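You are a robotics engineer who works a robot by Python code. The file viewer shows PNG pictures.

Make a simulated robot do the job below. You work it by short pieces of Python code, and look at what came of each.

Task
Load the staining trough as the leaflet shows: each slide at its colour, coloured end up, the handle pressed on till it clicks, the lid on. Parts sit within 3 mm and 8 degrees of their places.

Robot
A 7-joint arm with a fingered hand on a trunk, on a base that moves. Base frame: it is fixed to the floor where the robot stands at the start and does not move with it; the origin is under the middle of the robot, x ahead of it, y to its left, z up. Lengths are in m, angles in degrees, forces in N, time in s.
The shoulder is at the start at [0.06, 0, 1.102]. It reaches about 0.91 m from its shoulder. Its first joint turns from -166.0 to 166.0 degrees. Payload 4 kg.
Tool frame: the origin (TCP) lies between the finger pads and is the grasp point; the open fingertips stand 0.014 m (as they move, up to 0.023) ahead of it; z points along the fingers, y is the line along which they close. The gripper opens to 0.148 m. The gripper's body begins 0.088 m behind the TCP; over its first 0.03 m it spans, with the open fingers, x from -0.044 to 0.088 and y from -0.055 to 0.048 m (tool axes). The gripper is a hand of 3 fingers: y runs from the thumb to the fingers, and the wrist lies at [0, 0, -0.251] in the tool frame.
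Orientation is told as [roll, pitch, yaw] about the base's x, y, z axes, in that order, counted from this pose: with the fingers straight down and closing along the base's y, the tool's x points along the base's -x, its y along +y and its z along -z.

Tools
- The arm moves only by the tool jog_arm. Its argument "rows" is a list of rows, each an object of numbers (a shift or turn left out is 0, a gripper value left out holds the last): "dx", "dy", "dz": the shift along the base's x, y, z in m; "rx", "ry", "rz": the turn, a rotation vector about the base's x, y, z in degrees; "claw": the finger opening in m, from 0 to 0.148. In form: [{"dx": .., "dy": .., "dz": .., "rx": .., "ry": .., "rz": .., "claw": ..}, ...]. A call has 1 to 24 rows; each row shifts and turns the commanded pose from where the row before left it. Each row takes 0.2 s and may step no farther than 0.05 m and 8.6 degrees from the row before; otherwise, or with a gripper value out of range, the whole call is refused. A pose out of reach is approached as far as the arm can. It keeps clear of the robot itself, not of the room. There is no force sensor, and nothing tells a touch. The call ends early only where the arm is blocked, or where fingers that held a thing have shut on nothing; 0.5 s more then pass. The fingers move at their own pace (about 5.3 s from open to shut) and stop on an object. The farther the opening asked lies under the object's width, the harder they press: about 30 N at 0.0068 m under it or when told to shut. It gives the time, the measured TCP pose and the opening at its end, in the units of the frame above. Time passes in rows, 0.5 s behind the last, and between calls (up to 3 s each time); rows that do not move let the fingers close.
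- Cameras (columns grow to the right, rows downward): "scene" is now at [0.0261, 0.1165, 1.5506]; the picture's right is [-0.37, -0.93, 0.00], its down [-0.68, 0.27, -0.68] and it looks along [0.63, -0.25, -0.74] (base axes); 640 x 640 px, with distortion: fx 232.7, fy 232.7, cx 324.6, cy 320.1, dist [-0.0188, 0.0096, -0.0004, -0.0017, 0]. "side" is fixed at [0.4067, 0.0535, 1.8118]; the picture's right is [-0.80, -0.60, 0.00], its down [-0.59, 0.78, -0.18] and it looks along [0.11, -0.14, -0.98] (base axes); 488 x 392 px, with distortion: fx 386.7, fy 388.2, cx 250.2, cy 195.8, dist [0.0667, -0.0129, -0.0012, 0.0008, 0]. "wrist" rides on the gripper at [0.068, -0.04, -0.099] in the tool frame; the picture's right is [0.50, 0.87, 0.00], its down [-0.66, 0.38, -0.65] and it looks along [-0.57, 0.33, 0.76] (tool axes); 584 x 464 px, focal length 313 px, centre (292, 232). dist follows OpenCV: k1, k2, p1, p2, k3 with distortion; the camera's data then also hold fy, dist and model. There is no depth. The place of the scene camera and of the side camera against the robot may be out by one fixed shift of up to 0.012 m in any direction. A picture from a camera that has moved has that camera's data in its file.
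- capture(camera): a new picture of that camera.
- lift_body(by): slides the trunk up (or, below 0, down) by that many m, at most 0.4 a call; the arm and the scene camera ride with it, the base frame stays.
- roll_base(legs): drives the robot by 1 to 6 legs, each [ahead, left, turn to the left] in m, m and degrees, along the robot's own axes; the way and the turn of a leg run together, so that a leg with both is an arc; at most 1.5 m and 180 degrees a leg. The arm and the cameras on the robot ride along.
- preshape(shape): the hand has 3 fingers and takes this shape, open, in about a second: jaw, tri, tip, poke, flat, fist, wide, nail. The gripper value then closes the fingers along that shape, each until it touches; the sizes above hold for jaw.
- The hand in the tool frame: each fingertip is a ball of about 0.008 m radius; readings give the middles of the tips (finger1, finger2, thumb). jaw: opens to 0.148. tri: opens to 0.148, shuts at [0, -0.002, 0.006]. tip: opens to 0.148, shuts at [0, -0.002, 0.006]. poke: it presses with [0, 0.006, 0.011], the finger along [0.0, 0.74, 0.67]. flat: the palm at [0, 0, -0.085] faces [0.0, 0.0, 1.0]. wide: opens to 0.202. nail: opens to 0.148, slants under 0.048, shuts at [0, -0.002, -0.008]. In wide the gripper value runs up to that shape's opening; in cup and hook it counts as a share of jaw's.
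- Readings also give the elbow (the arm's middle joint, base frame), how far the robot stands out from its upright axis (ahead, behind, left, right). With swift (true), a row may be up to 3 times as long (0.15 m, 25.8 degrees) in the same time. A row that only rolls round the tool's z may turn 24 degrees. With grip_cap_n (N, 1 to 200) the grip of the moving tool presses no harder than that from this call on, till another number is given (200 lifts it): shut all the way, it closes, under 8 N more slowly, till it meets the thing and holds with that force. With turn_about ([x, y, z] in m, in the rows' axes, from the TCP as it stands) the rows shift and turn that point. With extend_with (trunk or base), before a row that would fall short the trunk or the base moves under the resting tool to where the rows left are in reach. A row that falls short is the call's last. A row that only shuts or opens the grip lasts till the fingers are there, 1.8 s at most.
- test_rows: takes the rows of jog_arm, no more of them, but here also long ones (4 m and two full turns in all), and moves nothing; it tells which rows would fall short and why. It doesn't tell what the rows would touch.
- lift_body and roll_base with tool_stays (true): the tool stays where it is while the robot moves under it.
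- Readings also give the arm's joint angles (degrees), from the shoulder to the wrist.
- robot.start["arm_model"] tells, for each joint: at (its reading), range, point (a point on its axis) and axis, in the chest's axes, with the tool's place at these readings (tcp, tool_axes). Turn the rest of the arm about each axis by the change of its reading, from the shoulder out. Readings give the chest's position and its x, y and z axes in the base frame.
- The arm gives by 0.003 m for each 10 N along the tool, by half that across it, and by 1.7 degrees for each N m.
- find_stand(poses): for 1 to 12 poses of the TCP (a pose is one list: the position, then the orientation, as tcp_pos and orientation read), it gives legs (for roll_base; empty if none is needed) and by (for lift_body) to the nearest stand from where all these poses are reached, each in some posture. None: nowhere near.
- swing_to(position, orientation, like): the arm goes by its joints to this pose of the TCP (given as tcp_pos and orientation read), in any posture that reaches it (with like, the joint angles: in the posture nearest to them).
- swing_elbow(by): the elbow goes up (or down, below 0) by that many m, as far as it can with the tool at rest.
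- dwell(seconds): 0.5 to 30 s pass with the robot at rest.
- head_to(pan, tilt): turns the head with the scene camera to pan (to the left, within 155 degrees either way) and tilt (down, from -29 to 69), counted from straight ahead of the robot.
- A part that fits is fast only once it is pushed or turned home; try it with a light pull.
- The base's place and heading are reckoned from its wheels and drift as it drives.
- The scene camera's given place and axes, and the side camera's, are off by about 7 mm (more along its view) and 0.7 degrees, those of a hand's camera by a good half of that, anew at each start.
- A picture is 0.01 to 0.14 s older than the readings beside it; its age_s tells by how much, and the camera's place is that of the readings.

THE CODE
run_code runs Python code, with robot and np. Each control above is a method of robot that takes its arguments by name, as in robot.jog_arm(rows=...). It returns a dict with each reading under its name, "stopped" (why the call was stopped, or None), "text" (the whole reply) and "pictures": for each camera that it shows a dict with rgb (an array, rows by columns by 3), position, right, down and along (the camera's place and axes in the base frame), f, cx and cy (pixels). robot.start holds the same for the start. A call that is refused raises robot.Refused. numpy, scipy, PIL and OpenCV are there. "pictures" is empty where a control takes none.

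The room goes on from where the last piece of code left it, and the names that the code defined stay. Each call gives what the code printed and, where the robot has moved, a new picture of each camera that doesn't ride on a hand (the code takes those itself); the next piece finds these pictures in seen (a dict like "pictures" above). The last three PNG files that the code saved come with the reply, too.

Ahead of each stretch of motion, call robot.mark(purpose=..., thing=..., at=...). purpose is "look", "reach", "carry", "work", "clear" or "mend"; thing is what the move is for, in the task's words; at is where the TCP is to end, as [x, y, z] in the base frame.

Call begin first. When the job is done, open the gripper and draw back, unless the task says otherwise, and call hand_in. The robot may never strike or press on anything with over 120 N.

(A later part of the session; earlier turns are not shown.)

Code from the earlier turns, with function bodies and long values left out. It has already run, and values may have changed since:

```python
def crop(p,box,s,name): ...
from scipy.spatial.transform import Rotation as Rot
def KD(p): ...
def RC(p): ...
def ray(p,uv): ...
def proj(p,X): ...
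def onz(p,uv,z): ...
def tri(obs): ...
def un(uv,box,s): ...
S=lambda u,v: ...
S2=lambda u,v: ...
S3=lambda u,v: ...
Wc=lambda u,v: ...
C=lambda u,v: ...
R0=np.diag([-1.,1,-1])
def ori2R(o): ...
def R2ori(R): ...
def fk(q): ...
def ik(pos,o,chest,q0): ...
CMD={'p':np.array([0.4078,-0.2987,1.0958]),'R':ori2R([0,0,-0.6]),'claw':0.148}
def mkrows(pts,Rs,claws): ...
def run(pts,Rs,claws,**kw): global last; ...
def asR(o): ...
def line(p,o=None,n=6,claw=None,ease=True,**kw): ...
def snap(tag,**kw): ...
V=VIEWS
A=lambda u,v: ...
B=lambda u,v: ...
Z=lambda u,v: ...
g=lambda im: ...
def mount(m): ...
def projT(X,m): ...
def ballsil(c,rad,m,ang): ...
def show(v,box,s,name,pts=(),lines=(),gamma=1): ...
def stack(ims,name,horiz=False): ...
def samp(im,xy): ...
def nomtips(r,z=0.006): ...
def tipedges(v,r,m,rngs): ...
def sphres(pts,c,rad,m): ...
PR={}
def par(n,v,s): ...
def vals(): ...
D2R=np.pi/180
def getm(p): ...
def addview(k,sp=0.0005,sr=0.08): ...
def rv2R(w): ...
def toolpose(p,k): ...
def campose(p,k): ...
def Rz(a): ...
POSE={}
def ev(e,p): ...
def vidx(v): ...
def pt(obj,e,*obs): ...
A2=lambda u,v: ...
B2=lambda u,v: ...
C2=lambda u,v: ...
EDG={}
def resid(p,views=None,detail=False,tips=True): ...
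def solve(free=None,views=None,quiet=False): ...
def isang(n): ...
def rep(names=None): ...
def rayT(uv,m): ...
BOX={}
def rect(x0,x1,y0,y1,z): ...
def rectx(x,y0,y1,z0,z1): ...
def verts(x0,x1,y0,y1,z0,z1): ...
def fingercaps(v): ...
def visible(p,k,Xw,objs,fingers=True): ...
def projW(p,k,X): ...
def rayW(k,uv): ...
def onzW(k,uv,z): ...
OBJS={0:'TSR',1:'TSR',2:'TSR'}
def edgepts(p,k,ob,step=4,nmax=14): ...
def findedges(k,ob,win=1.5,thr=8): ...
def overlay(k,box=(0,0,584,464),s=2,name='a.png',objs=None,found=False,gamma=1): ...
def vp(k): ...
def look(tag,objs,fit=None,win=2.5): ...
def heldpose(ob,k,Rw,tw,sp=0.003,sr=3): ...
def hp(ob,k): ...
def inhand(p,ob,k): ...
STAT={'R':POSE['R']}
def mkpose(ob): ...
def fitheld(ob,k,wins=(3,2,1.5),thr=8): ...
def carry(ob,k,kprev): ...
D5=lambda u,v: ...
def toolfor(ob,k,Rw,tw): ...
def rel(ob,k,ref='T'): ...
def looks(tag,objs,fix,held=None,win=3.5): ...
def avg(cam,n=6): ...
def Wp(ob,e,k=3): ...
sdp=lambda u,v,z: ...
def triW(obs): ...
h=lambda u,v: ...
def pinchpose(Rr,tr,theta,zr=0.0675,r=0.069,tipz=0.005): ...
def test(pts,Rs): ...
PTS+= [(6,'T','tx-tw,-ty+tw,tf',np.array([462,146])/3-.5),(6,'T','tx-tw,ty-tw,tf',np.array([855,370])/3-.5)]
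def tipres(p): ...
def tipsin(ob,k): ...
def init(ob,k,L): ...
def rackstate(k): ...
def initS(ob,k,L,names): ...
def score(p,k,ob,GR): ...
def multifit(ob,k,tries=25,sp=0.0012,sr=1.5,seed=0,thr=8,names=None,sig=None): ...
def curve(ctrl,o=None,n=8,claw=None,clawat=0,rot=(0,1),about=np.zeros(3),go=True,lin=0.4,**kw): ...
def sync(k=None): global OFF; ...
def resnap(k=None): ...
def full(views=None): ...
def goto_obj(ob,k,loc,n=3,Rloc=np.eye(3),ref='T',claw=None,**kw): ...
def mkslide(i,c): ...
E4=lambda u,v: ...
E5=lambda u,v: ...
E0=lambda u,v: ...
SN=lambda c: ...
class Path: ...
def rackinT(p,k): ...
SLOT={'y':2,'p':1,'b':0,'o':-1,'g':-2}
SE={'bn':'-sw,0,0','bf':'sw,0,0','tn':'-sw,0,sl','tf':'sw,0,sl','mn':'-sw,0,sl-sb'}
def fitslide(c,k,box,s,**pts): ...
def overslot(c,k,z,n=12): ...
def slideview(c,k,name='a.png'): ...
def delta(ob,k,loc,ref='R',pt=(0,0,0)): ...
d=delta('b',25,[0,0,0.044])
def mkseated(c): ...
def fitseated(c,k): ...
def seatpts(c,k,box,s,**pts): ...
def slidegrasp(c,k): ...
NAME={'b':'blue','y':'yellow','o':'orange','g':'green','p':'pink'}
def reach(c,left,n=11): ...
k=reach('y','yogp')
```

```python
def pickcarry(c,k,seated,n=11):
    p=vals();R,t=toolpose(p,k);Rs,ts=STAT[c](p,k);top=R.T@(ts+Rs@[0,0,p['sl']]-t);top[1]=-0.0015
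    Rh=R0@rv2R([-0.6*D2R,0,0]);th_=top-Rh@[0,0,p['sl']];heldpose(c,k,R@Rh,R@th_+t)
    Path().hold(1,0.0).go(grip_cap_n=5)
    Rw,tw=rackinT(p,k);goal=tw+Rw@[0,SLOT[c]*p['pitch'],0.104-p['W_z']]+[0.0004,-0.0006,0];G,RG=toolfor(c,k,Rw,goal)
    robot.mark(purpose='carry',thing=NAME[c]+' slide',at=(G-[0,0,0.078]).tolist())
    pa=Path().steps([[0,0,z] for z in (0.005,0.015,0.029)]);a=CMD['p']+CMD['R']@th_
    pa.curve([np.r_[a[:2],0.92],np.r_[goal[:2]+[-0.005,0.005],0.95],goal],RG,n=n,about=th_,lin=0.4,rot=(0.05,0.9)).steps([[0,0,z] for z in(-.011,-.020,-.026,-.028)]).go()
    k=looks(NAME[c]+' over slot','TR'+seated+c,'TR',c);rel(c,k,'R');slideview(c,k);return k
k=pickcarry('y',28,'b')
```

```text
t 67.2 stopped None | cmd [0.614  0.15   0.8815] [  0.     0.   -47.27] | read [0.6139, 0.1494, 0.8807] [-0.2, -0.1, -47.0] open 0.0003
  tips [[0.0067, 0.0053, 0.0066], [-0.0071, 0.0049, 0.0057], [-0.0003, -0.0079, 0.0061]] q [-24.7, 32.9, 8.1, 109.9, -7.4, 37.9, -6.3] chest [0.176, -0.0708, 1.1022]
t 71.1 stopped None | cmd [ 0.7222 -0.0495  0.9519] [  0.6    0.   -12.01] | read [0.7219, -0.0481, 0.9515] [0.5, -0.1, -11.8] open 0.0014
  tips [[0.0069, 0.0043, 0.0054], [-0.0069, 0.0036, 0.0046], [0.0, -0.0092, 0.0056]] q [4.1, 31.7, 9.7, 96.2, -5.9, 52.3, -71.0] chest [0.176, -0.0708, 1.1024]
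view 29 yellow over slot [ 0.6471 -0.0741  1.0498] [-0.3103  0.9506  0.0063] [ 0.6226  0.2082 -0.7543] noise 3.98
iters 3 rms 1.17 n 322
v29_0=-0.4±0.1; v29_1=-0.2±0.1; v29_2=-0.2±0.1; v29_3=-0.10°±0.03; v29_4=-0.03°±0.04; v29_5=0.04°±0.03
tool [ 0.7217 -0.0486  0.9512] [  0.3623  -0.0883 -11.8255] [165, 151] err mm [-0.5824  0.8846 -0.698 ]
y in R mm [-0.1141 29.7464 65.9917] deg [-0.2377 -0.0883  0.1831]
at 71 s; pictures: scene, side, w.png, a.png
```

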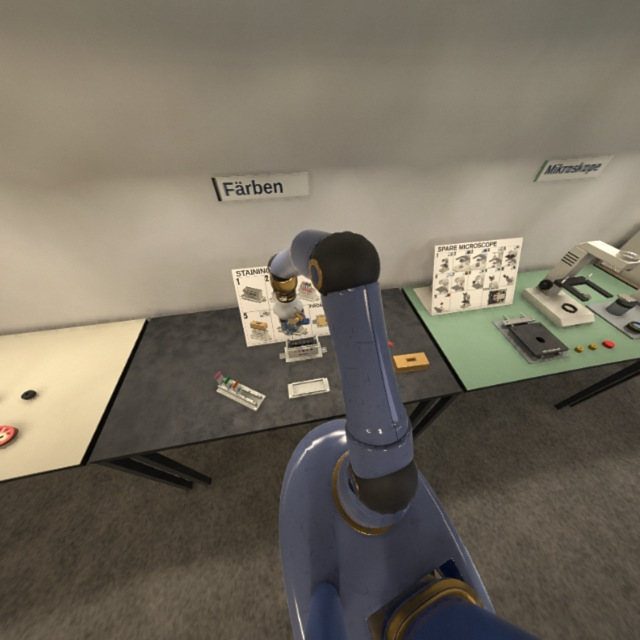

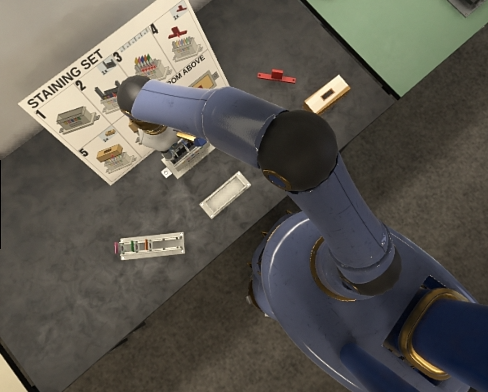

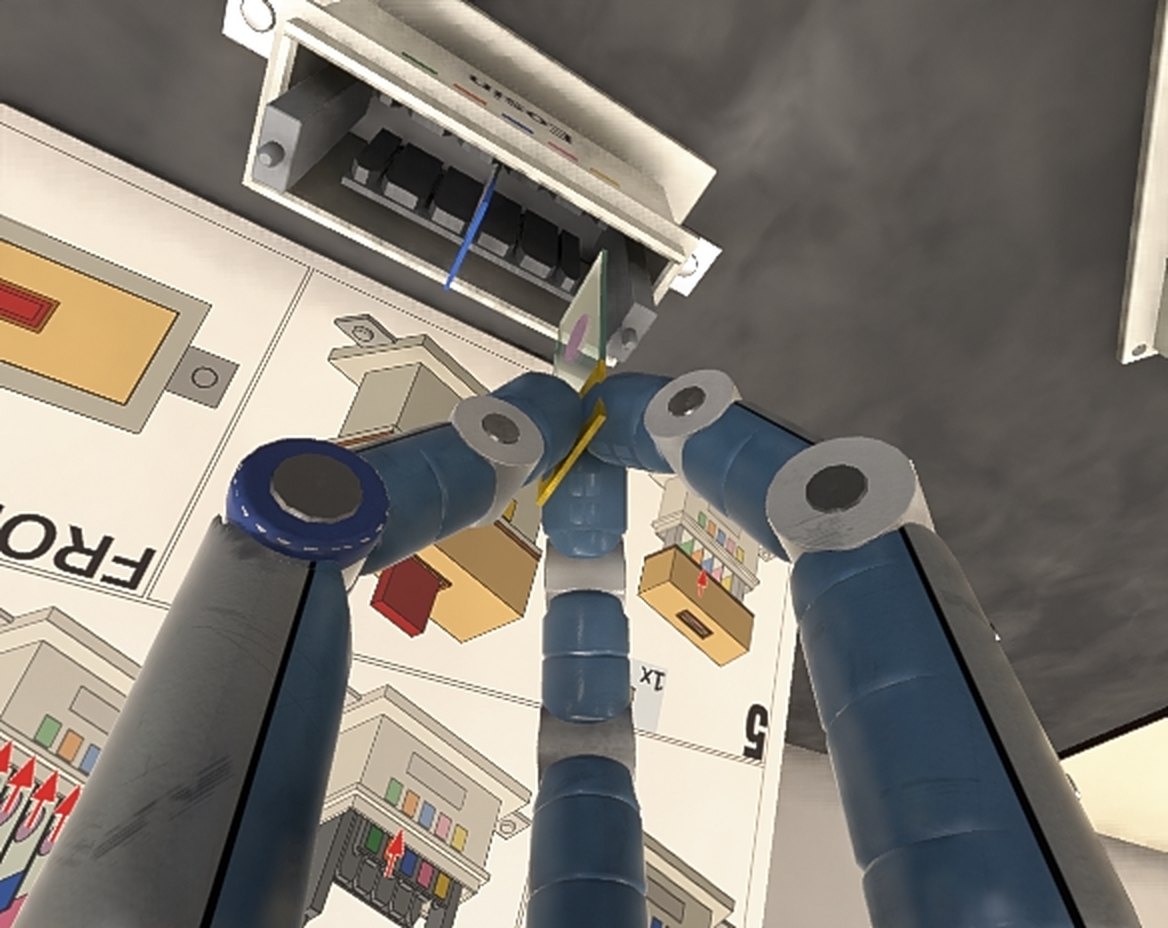

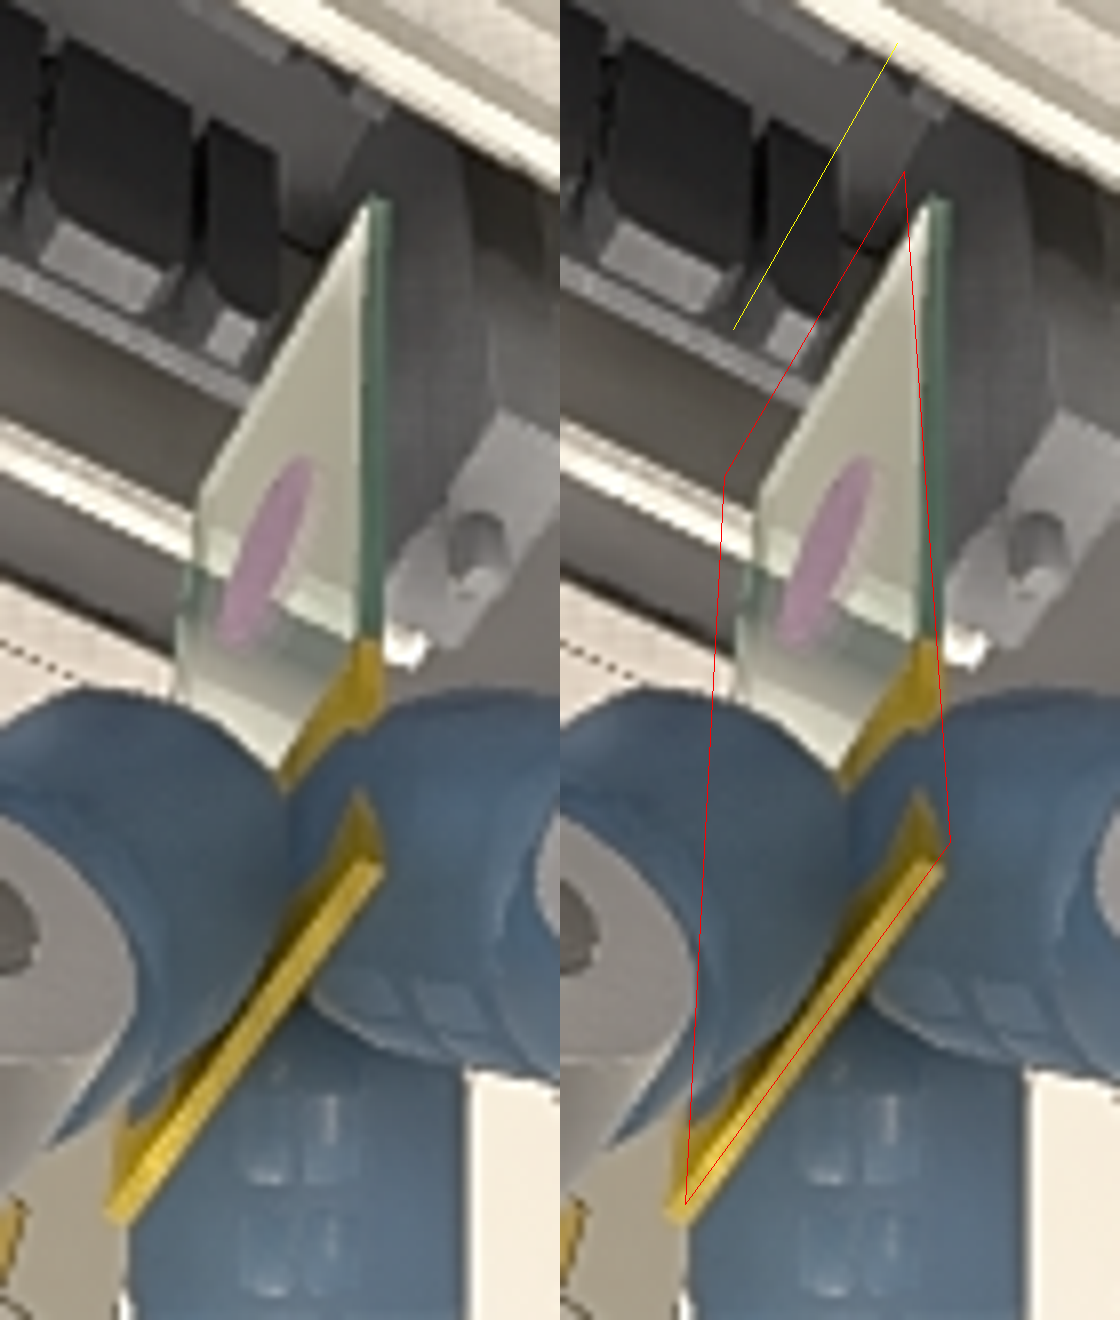

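```python
fitslide('y',29,(255,100),8,bn=(380,199),bf=(198,499),tn=(373,865),tf=(115,1220),mn=(368,640))
def align(ob,k,loc,ref='R',gain=0.85,rgain=1.0,Rloc=np.eye(3)):
    """command that brings ob (as measured in view k) to loc, square with ref"""
    p=vals();R,t=POSE[ob](p,k);Rr,tr=POSE[ref](p,k);Rk,tk=toolpose(p,k)
    Q=rv2R(Rot.from_matrix(Rr@Rloc@R.T).as_rotvec()*rgain);d=tr+Rr@np.array(loc)-t;d[:2]*=gain
    return CMD['p']+d+(Q@(tk-t)-(tk-t)),Q@CMD['R']
def tomouth(c,k,seated):
    G,RG=align(c,k,[0,SLOT[c]*PR['pitch'][0],0.0445],gain=0.95);line(G,RG,n=4)
    k=looks(NAME[c]+' at mouth','TR'+seated+c,'TR',c,win=2.5);rel(c,k,'R');slideview(c,k,'w.png');return k
rel('y',29,'R');k=tomouth('y',29,'b')
```

```text
hy29_0=-1.3±0.2; hy29_1=-0.1±0.1; hy29_2=-0.2±0.3; hy29_3=-2.29°±0.17; hy29_4=0.67°±0.18; hy29_5=-0.63°±0.40
[('-sw+.0003,0,0', [-0.7, 0.3]), ('sw-.0003,0,0', [0.3, -0.4]), ('-sw,0,sl', [-0.2, -0.2]), ('sw,0,sl', [-0.0, -0.1]), ('-sw,0,sl-sb', [0.7, 0.1])]
in hand: bottom [-1.3638  0.6397 76.1815] top [-2.272  -1.6116 -0.4878] euler [1.6894 0.6597 0.6469]
y in R mm [ 0.2651 32.6898 66.1332] deg [2.0508 0.5673 0.8342]
t 72.4 stopped None | cmd [ 0.7212 -0.0493  0.9302] [ -1.44  -0.6  -12.82] | read [0.7204, -0.0496, 0.9305] [-1.3, -0.7, -12.7] open 0.0014
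  tips [[0.0069, 0.0043, 0.0054], [-0.0069, 0.0036, 0.0046], [0.0, -0.0092, 0.0056]] q [2.1, 33.4, 8.3, 97.6, -7.9, 49.4, -67.7] chest [0.176, -0.0708, 1.1024]
view 30 yellow at mouth [ 0.6441 -0.0692  1.0291] [-0.2952  0.9552 -0.0242] [ 0.6283  0.1749 -0.758 ] noise 2.22
iters 2 rms 1.276 n 329
v30_0=-0.0±0.1; v30_1=0.4±0.0; v30_2=-0.0±0.0; v30_3=-0.16°±0.03; v30_4=0.15°±0.04; v30_5=-0.02°±0.03
tool [ 0.7201 -0.0485  0.9302] [ -1.4878  -0.511  -12.7829] [174, 149] err mm [-1.1103  0.8013  0.0122]
y in R mm [-0.709  30.0267 45.199 ] deg [ 0.1961  0.1653 -0.1447]
at 72 s; pictures: scene, side, w.png
```

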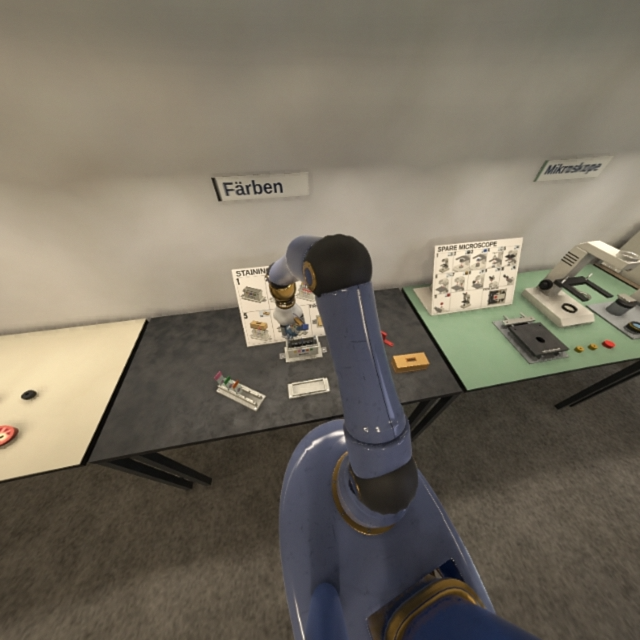

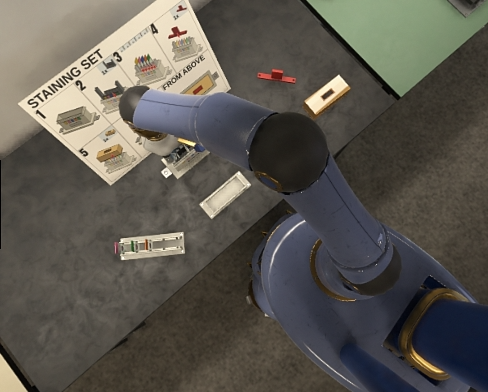

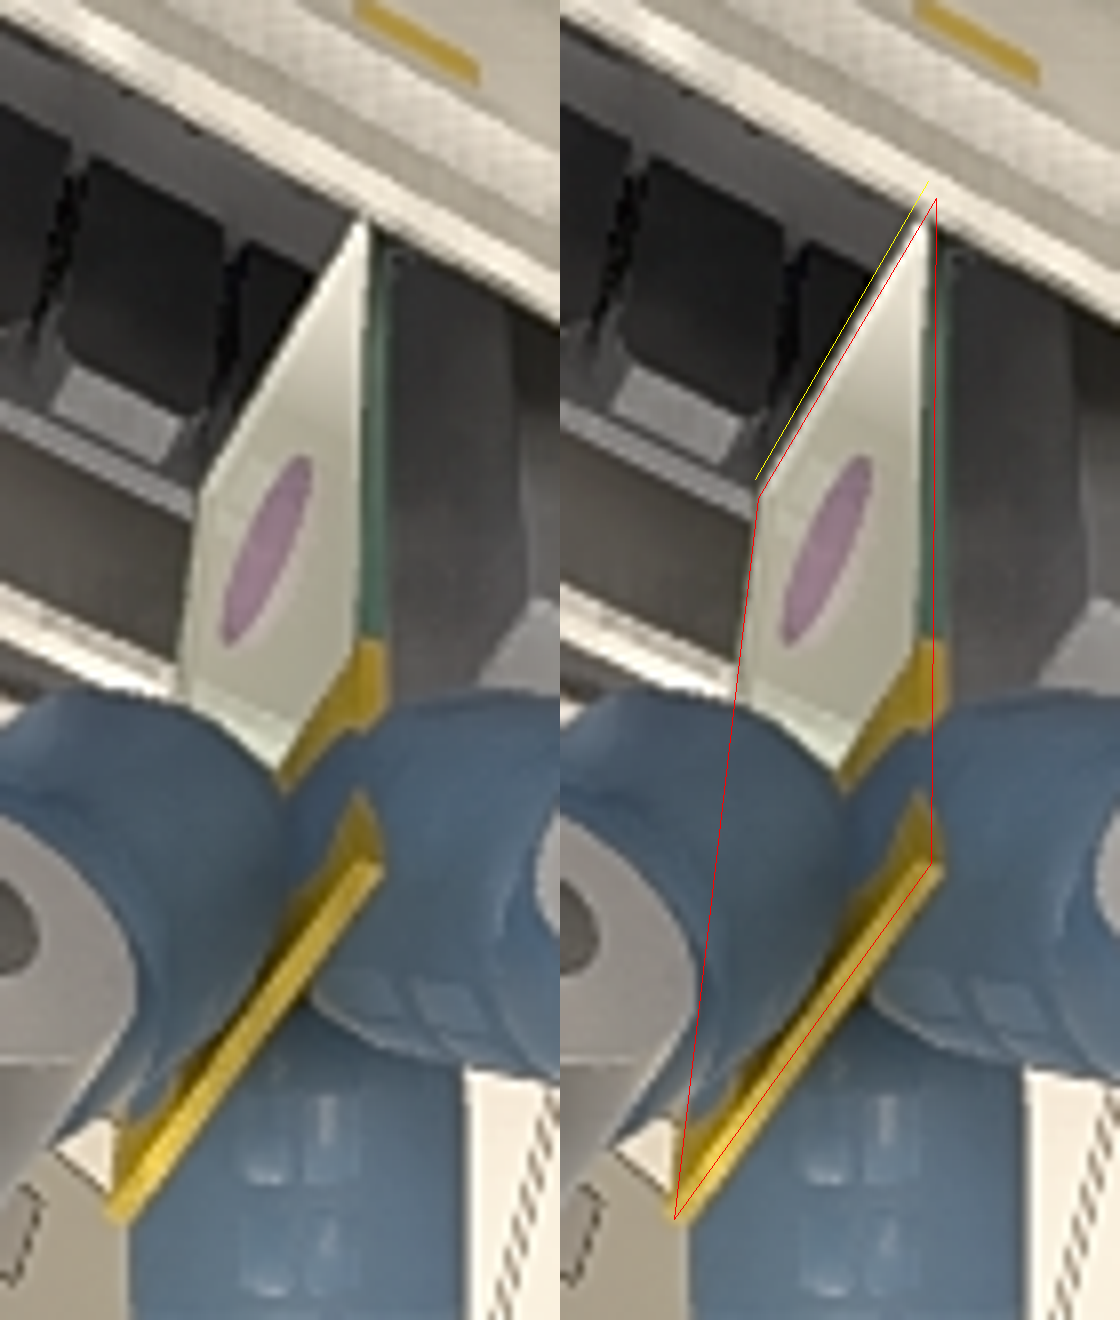

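```python
def clearance(R,t,tips,objs,k):
    p=vals();P_=[]
    for a,b,rad in fingercaps({'tips':tips}):
        if rad==0.0105: P_+=[a+(b-a)*s for s in np.linspace(0,1,12)]
    P_=np.array(P_)@R.T+t;best=1
    for ob in objs:
        Ro,to=POSE[ob](p,k);X=(P_-to)@Ro
        for b in BOX[ob]:
            b=ev(b,p).reshape(3,2);best=min(best,np.linalg.norm(X-np.clip(X,b[:,0],b[:,1]),axis=1).min()-0.0083)
    return best
def insert(c,k,seated):
    p=vals();R,t=toolpose(p,k);d=delta(c,k,[0,SLOT[c]*p['pitch'],0.003]);dn=-d[2];d[2]=0
    while min(clearance(R,t+d-[0,0,dn],tp,'TR'+seated,k) for tp in (V[k]['tips'],nomtips(0.011),nomtips(0.0145)))<0.0008: dn-=0.0005
    dn-=0.0004;print('down',dn)
    zs=[0.001,0.004,0.008]+list(0.008+(dn-0.008)*np.array([0.33,0.66,0.9,1]))
    Path().steps([0.7*d-[0,0,z] for z in zs]).go()
    k=looks(NAME[c]+' in slot','TR'+seated+c,'TR',c,win=2.5);rel(c,k,'R');slideview(c,k,'w.png');return k
k=insert('y',30,'b')
```

```text
down 0.028298974247618746
t 74.2 stopped None | cmd [ 0.7217 -0.0495  0.9019] [ -1.44  -0.6  -12.82] | read [0.7208, -0.05, 0.8996] [-1.4, -0.7, -12.7] open 0.0014
  tips [[0.0069, 0.0043, 0.0054], [-0.0069, 0.0036, 0.0046], [0.0, -0.0092, 0.0056]] q [1.8, 36.3, 7.9, 98.5, -8.6, 45.6, -67.2] chest [0.1761, -0.0708, 1.1024]
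view 31 yellow in slot [ 0.6451 -0.0694  1.0011] [-0.2959  0.9549 -0.024 ] [ 0.6278  0.1756 -0.7583] noise 6.45
iters 3 rms 1.606 n 287
v31_0=-0.5±0.0; v31_1=1.0±0.0; v31_2=0.4±0.0; v31_3=-0.22°±0.02; v31_4=0.09°±0.04; v31_5=0.08°±0.03
tool [ 0.7203 -0.0482  0.9012] [ -1.5793  -0.5739 -12.6574] [165, 116] err mm [-1.4294  1.3132 -0.7169]
y in R mm [-0.5461 30.1974 16.1753] deg [ 0.1039  0.1034 -0.0203]
at 74 s; pictures: scene, side, w.png
```

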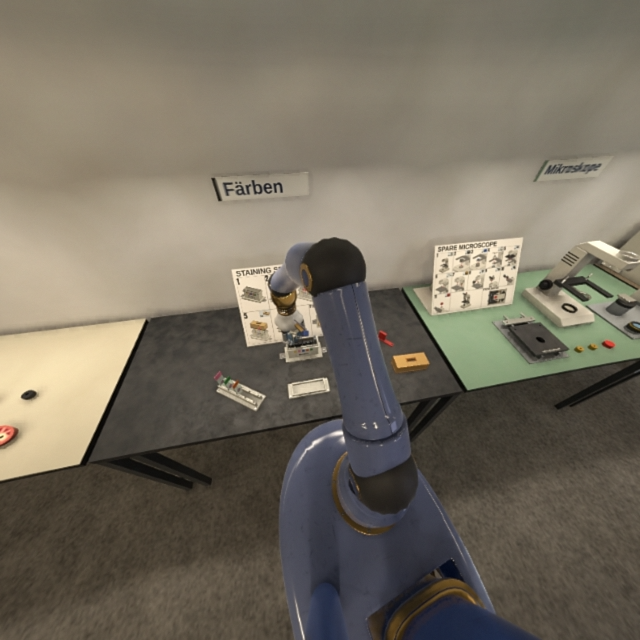

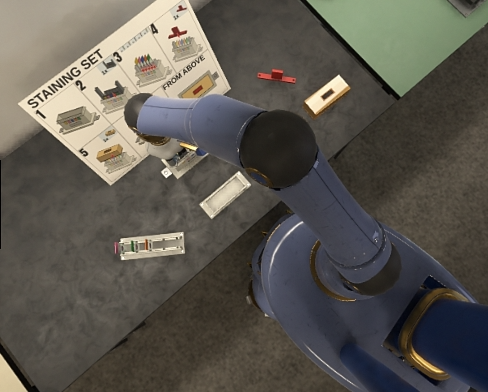

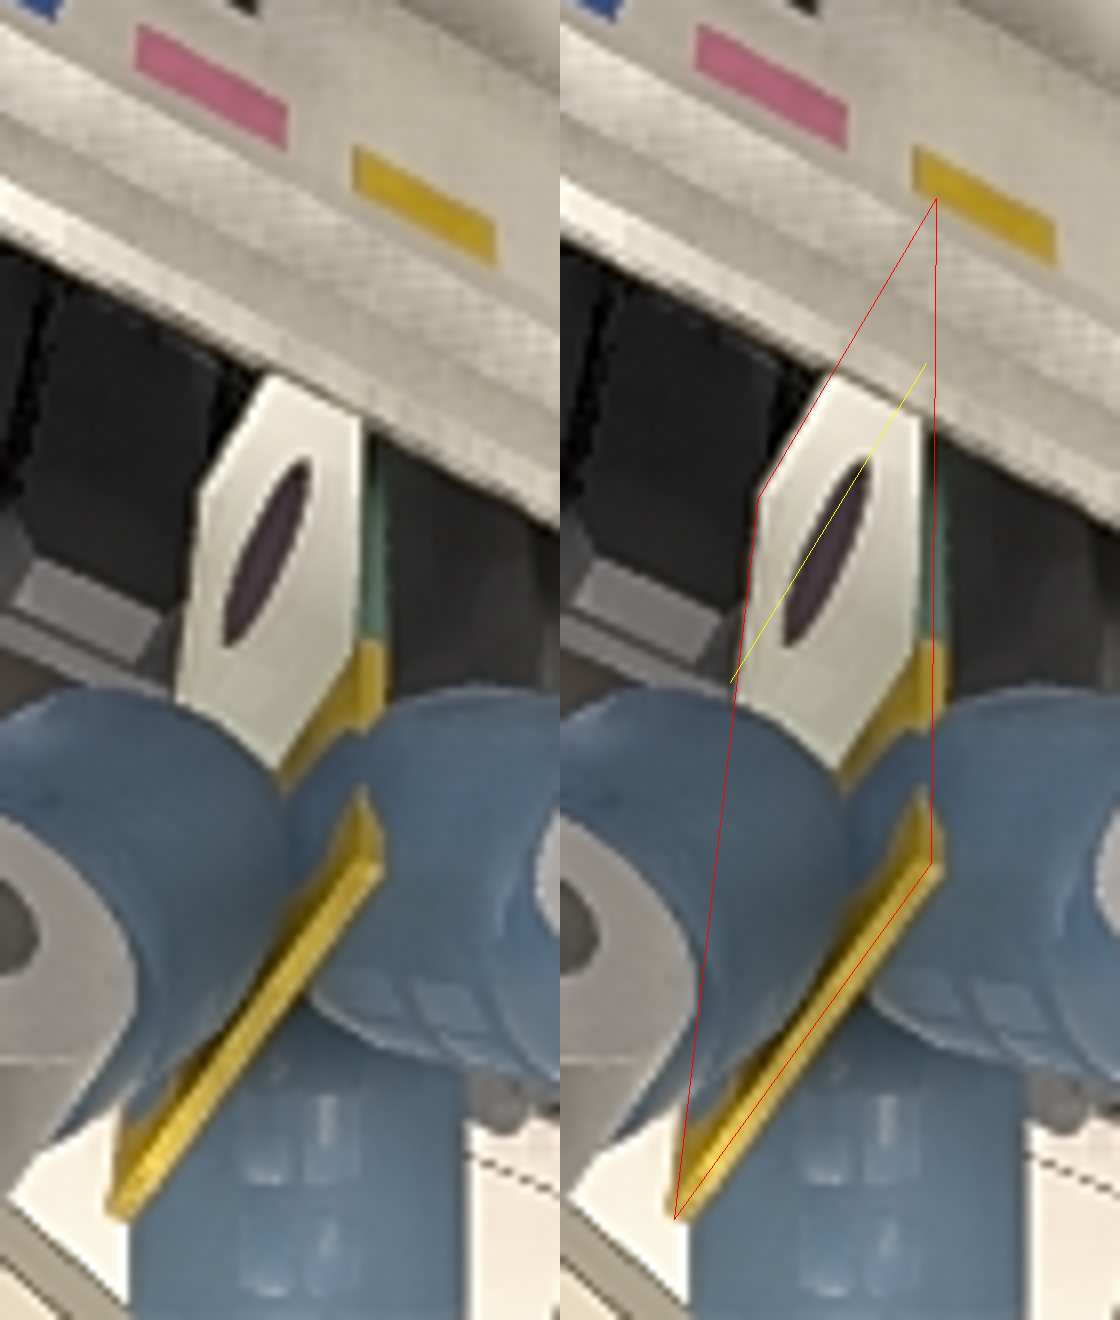

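```python
def release(c,seated):
    robot.mark(purpose='clear',thing=NAME[c]+' slide',at=(CMD['p']+[0,0,0.026]).tolist())
    Path().hold(1,0.013).steps([[0,0,.004],[0,0,.012]]).steps([[0,0,.009],[0,0,.014]],claw=0.023).go()
    mkseated(c);k=looks(NAME[c]+' seated','TR'+seated+c,'T',win=2.5)
    overlay(k,(110,20,420,260),4,'w.png');return k
k=release('y','b')
```

```text
t 76.4 stopped None | cmd [ 0.7217 -0.0495  0.9279] [ -1.44  -0.6  -12.82] | read [0.7208, -0.049, 0.9277] [-1.3, -0.7, -12.7] open 0.0243
  tips [[0.0174, 0.0103, 0.0066], [-0.0174, 0.01, 0.0053], [-0.0005, -0.0195, 0.0061]] q [2.1, 33.9, 8.4, 97.3, -8.1, 49.2, -67.6] chest [0.1761, -0.0708, 1.1024]
view 32 yellow seated [ 0.6458 -0.0685  1.027 ] [-0.2964  0.9547 -0.0265] [ 0.6287  0.1742 -0.7579] noise 5.6
iters 3 rms 1.275 n 177
v32_0=0.2±0.1; v32_1=-0.0±0.1; v32_2=-0.3±0.1; v32_3=-0.04°±0.03; v32_4=0.11°±0.04; v32_5=-0.06°±0.03
tool [ 0.7214 -0.0483  0.9275] [ -1.4092  -0.5644 -12.7864] [171] err mm [-0.3332  1.2057 -0.4219]
at 76 s; pictures: scene, side, w.png
```

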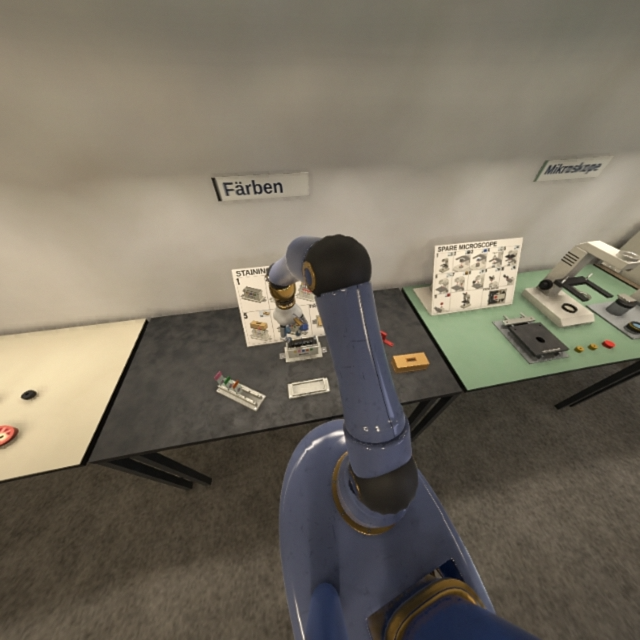

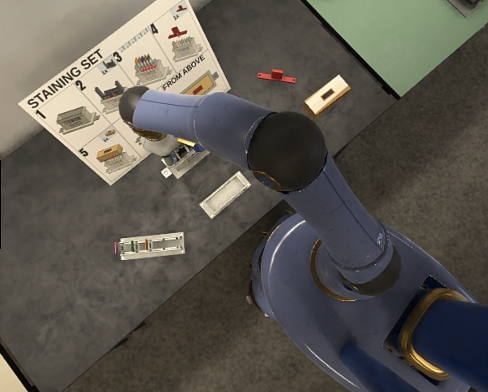

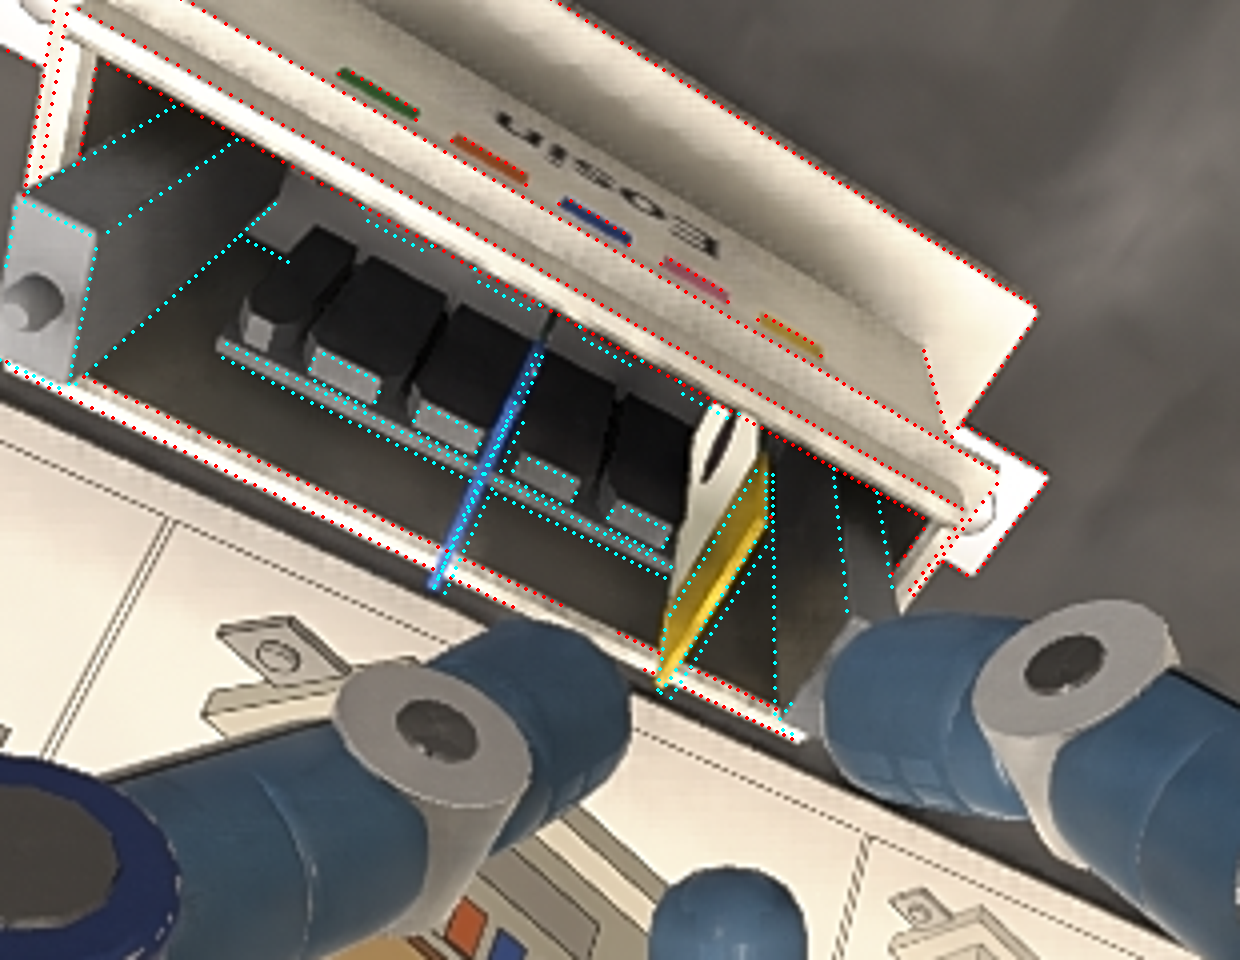

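```python
seatpts('y',32,(110,20),4,tn=(767,522),tf=(660,688),mn=(764,452))
PTS.append((32,'b',SE['tf'],un((433,590),(110,20),4)));PTS.append((32,'b',SE['mn'],un((540,341),(110,20),4)));N=['b'+s for s in('L_a','DX','DY','DZ')];solve(N,[27,32]);rep(N)
k=reach('o','ogp')
```

```text
yL_a=0.25°±0.34; yDX=-0.6±0.4; yDY=-0.2±0.4; yDZ=-0.2±0.9
iters 7 rms 1.345 n 481
bL_a=0.67°±0.29; bDX=-0.0±0.3; bDY=-0.3±0.3; bDZ=1.3±0.5
t 79.9 stopped None | cmd [0.6391 0.1729 0.8815] [  0.     0.   -47.27] | read [0.6378, 0.172, 0.8822] [-0.2, -0.5, -46.8] open 0.0243
  tips [[0.0174, 0.0103, 0.0066], [-0.0174, 0.01, 0.0053], [-0.0005, -0.0195, 0.0061]] q [-28.8, 36.8, 4.3, 101.8, -4.6, 41.6, -7.9] chest [0.176, -0.0708, 1.1024]
view 33 at orange [0.5634 0.1969 0.9794] [ 0.2908  0.9568 -0.008 ] [ 0.6281 -0.1972 -0.7527] noise 3.92
iters 2 rms 1.08 n 49
v33_0=0.9±0.1; v33_1=1.3±0.1; v33_2=0.8±0.1; v33_3=-0.22°±0.04; v33_4=0.04°±0.07; v33_5=-0.19°±0.03
tool [0.6394 0.1739 0.8824] [ -0.396   -0.6371 -47.0394] [2, 9, 32] err mm [0.2809 0.9387 0.8836]
tips in o [[-17.9, 14.2, 70.8], [16.9, 14.2, 72.5], [0.2, -15.5, 72.6]]
at 80 s; pictures: scene, side, w.png
```

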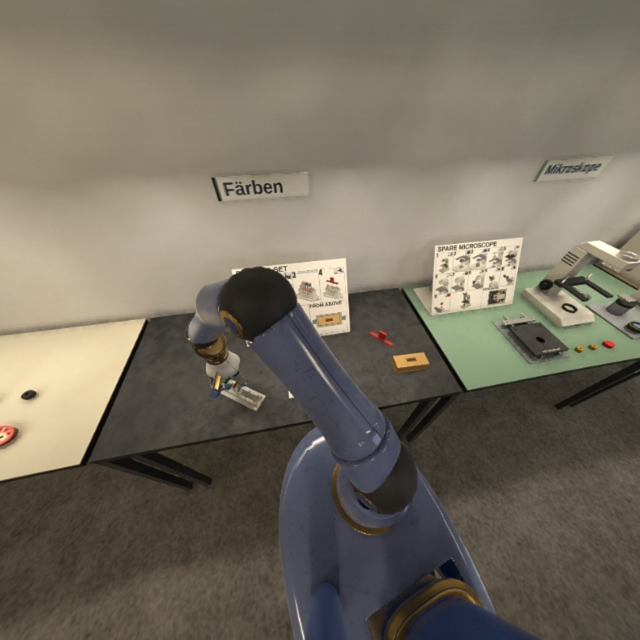

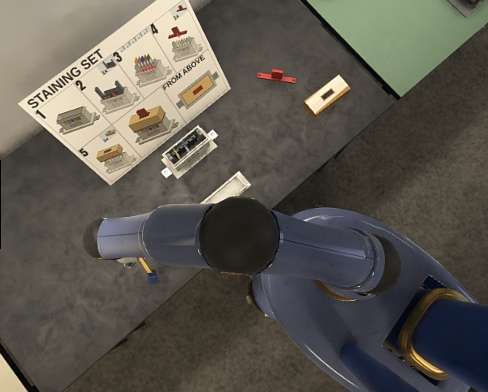

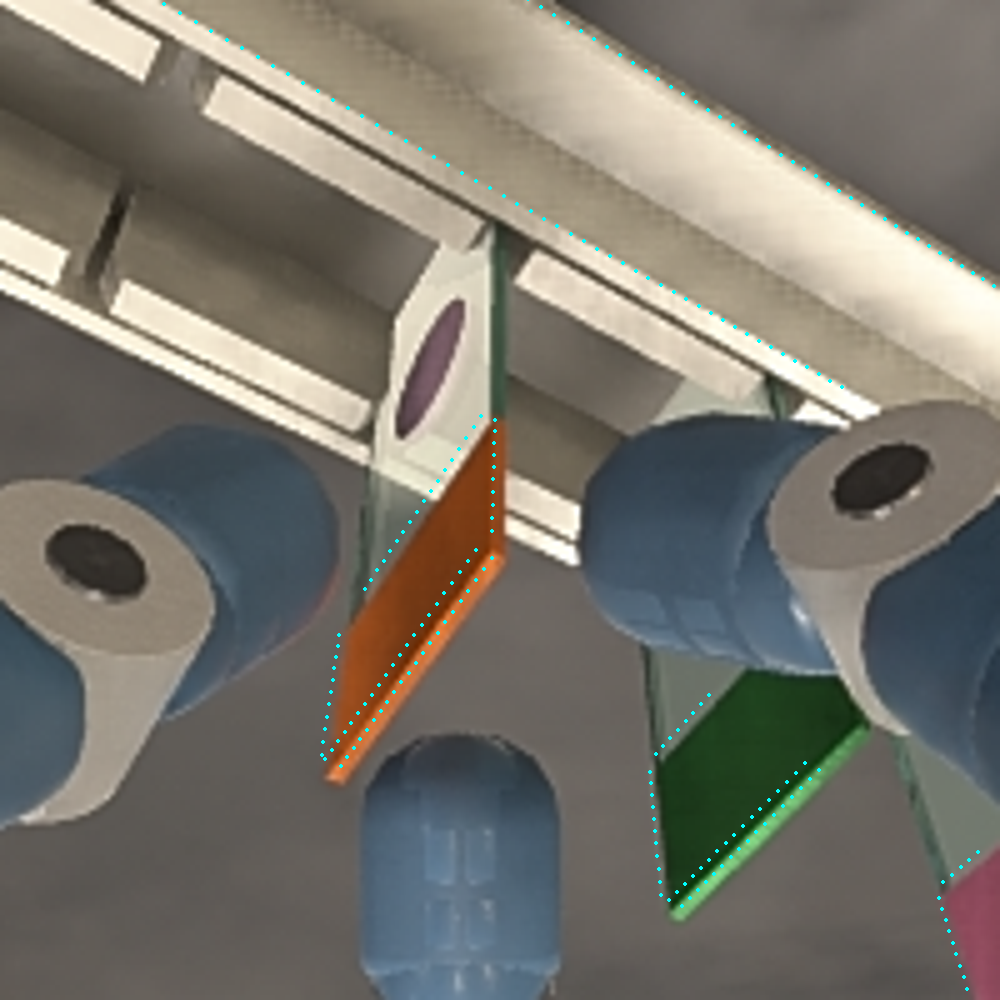

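```python
def refitview(k,c,box,s,**pts):
    for o in 'TSK': EDG.pop((k,o),None)
    for nm,uv in pts.items(): PTS.append((k,c,SE[nm],un(uv,box,s)))
    solve(vp(k),[k],quiet=True)
    for o in OBJS[k]:
        if o!='R': findedges(k,o,1.3)
    solve(vp(k),[k]);rep(vp(k));print(toolpose(vals(),k)[1]);tipsin(c,k)
refitview(33,'o',(200,90),5,tn=(499,553),tf=(333,782),mn=(497,421))
def pickcarry(c,k,seated,n=11):
    p=vals();R,t=toolpose(p,k);Rs,ts=STAT[c](p,k);top=R.T@(ts+Rs@[0,0,p['sl']]-t);top[1]=-0.0015
    dz=-(top[2]+0.0005) if abs(top[2]+0.0005)>0.0005 else 0.;top[2]+=dz;print('top in hand',top,dz)
    Rh=R0@rv2R([0.4*D2R,0,0]);th_=top-Rh@[0,0,p['sl']];heldpose(c,k,R@Rh,R@th_+t)
    pa=Path()
    if dz: pa.steps([[0,0,dz]])
    pa.hold(1,0.0).go(grip_cap_n=5)
    Rw,tw=rackinT(p,k);goal=tw+Rw@[0,SLOT[c]*p['pitch'],0.104-p['W_z']]+[0.0006,-0.0008,0];G,RG=toolfor(c,k,Rw,goal)
    robot.mark(purpose='carry',thing=NAME[c]+' slide',at=(G-[0,0,0.078]).tolist())
    pa=Path().steps([[0,0,z] for z in (0.005,0.015,0.029)]);a=CMD['p']+CMD['R']@th_
    pa.curve([np.r_[a[:2],0.92],np.r_[goal[:2]+[-0.005,0.005],0.95],goal],RG,n=n,about=th_,lin=0.4,rot=(0.05,0.9)).steps([[0,0,z] for z in(-.011,-.020,-.026,-.028)]).go()
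    k=looks(NAME[c]+' over slot','TR'+seated+c,'TR',c);rel(c,k,'R');slideview(c,k,'w.png');return k
k=pickcarry('o',33,'by',n=13)
```

```text
iters 4 rms 0.813 n 150
v33_0=0.7±0.0; v33_1=0.5±0.0; v33_2=-0.1±0.0; v33_3=0.15°±0.03; v33_4=-0.04°±0.03; v33_5=-0.06°±0.03
[0.6392 0.1731 0.8814]
tips in o [[-17.5, 13.5, 70.0], [17.3, 13.5, 71.6], [0.7, -16.1, 71.5]]
top in hand [-0.     -0.0015 -0.0005] -0.0009328130459876612
t 81.4 stopped None | cmd [0.6391 0.1729 0.8806] [  0.     0.   -47.27] | read [0.6388, 0.1725, 0.8793] [-0.2, -0.5, -46.8] open 0.0035
  tips [[0.0062, 0.0033, 0.0059], [-0.0072, 0.0042, 0.0045], [-0.0004, -0.0098, 0.0049]] q [-28.9, 36.9, 4.3, 101.8, -4.7, 41.5, -7.9] chest [0.1761, -0.0707, 1.1023]
t 85.7 stopped None | cmd [ 0.7141 -0.0937  0.9517] [ -0.4    0.   -12.01] | read [0.7136, -0.0953, 0.951] [-0.3, -0.1, -11.8] open 0.0014
  tips [[0.0062, 0.0033, 0.0059], [-0.0066, 0.0039, 0.0066], [0.0007, -0.01, 0.0054]] q [7.3, 30.6, 7.4, 97.9, -5.3, 51.9, -76.4] chest [0.1761, -0.0708, 1.1024]
view 34 orange over slot [ 0.6403 -0.1174  1.052 ] [-0.3108  0.9505 -0.0094] [ 0.6207  0.1955 -0.7593] noise 7.22
iters 3 rms 1.527 n 316
v34_0=-0.0±0.1; v34_1=0.8±0.1; v34_2=-0.2±0.1; v34_3=-0.09°±0.03; v34_4=0.17°±0.04; v34_5=-0.03°±0.03
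tool [ 0.7143 -0.0937  0.9517] [ -0.5726   0.0764 -11.8817] [184, 126] err mm [ 0.2761 -0.0139 -0.0344]
o in R mm [  0.9285 -15.753   66.6518] deg [-0.1726  0.0764  0.1269]
at 86 s; pictures: scene, side, w.png
```

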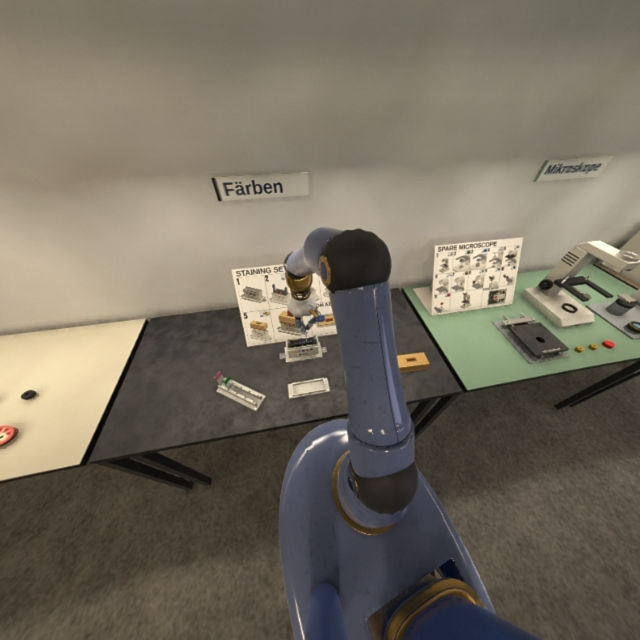

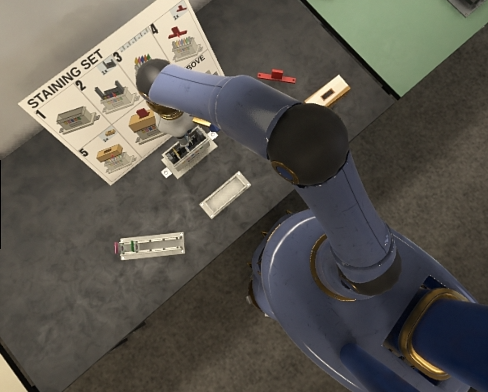

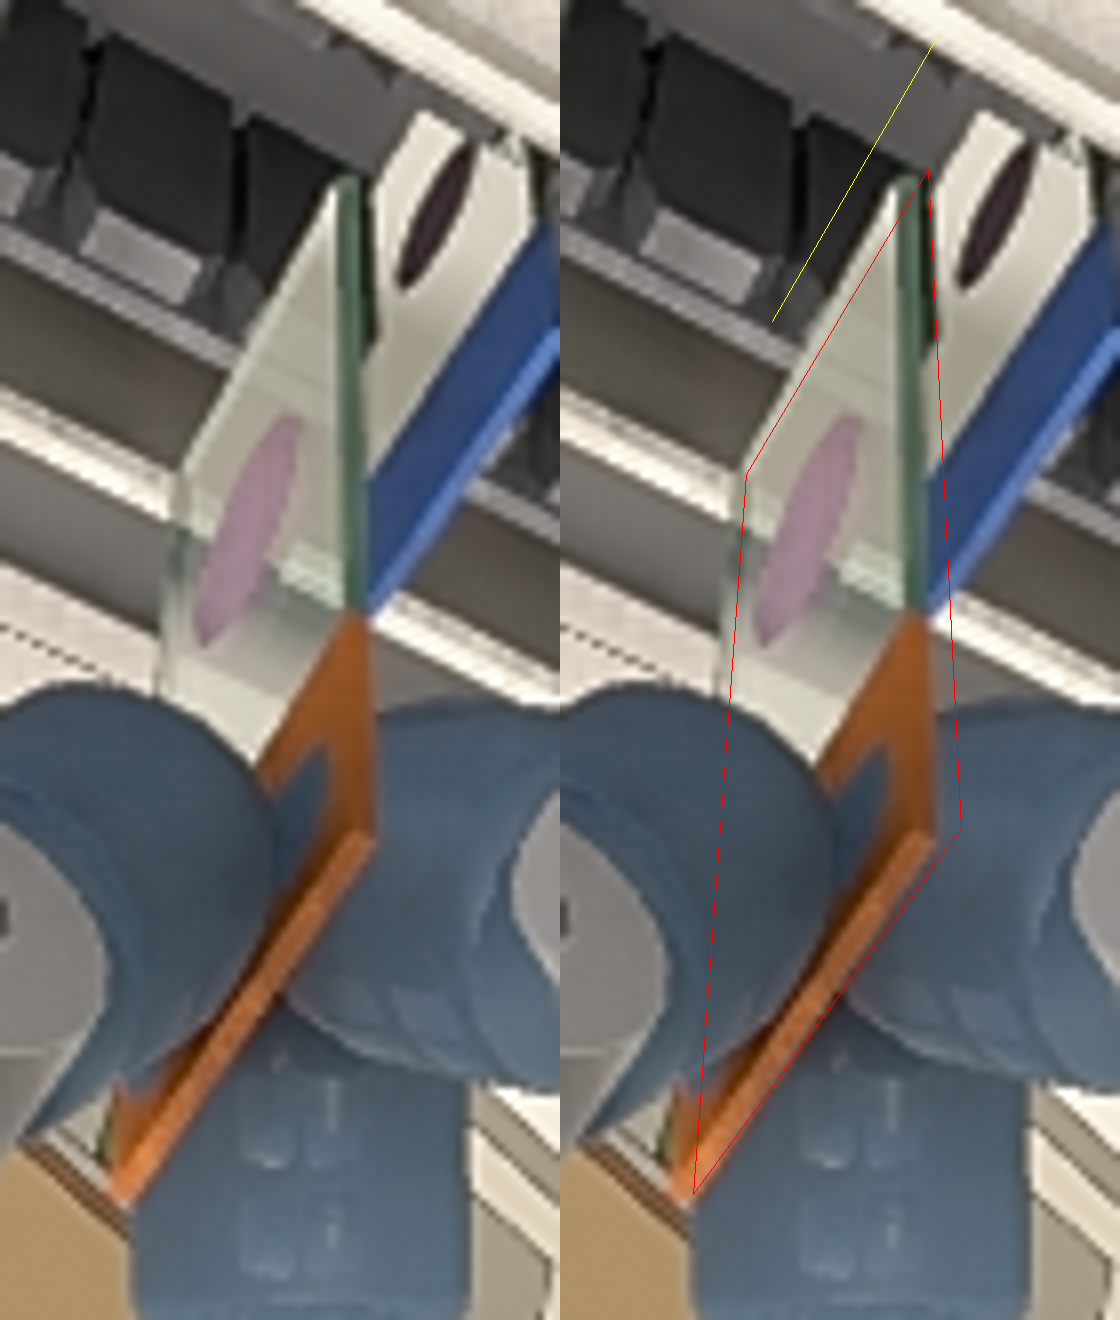

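```python
fitslide('o',34,(255,100),8,bn=(348,174),bf=(180,472),tn=(367,836),tf=(120,1205),mn=(357,611))
rel('o',34,'R');k=tomouth('o',34,'by')
```

```text
ho34_0=-1.0±0.2; ho34_1=-0.8±0.1; ho34_2=-0.0±0.3; ho34_3=0.02°±0.16; ho34_4=0.37°±0.16; ho34_5=-2.03°±0.38
[('-sw+.0003,0,0', [-0.2, -0.3]), ('sw-.0003,0,0', [0.1, 0.3]), ('-sw,0,sl', [-0.1, -0.0]), ('sw,0,sl', [-0.1, -0.2]), ('-sw,0,sl-sb', [0.4, 0.1])]
in hand: bottom [-0.5175 -1.7983 76.1584] top [-1.0339 -2.2983 -0.546 ] euler [0.3869 0.3723 2.0288]
o in R mm [  1.4317 -16.5852  66.7069] deg [-0.1827  0.4688  2.1519]
t 86.9 stopped None | cmd [ 0.7125 -0.092   0.9295] [ -0.2   -0.46 -14.16] | read [0.7101, -0.0919, 0.9284] [-0.3, -0.5, -13.7] open 0.0014
  tips [[0.0062, 0.0033, 0.0059], [-0.0066, 0.0039, 0.0066], [0.0007, -0.01, 0.0054]] q [7.0, 31.9, 6.9, 100.3, -5.2, 47.5, -74.4] chest [0.1761, -0.0708, 1.1024]
view 35 orange at mouth [ 0.6343 -0.1141  1.0291] [-0.2799  0.96   -0.0069] [ 0.6345  0.1796 -0.7517] noise 1.46
iters 4 rms 1.488 n 271
v35_0=0.4±0.1; v35_1=0.8±0.0; v35_2=-0.3±0.1; v35_3=-0.04°±0.03; v35_4=0.07°±0.04; v35_5=-0.11°±0.03
tool [ 0.7108 -0.0915  0.9292] [ -0.2724  -0.4636 -13.8323] [188, 77] err mm [-1.6731  0.4927 -0.3628]
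o in R mm [ -1.8244 -14.769   44.1691] deg [ 0.0983 -0.0814  0.2033]
at 87 s; pictures: scene, side, w.png
```

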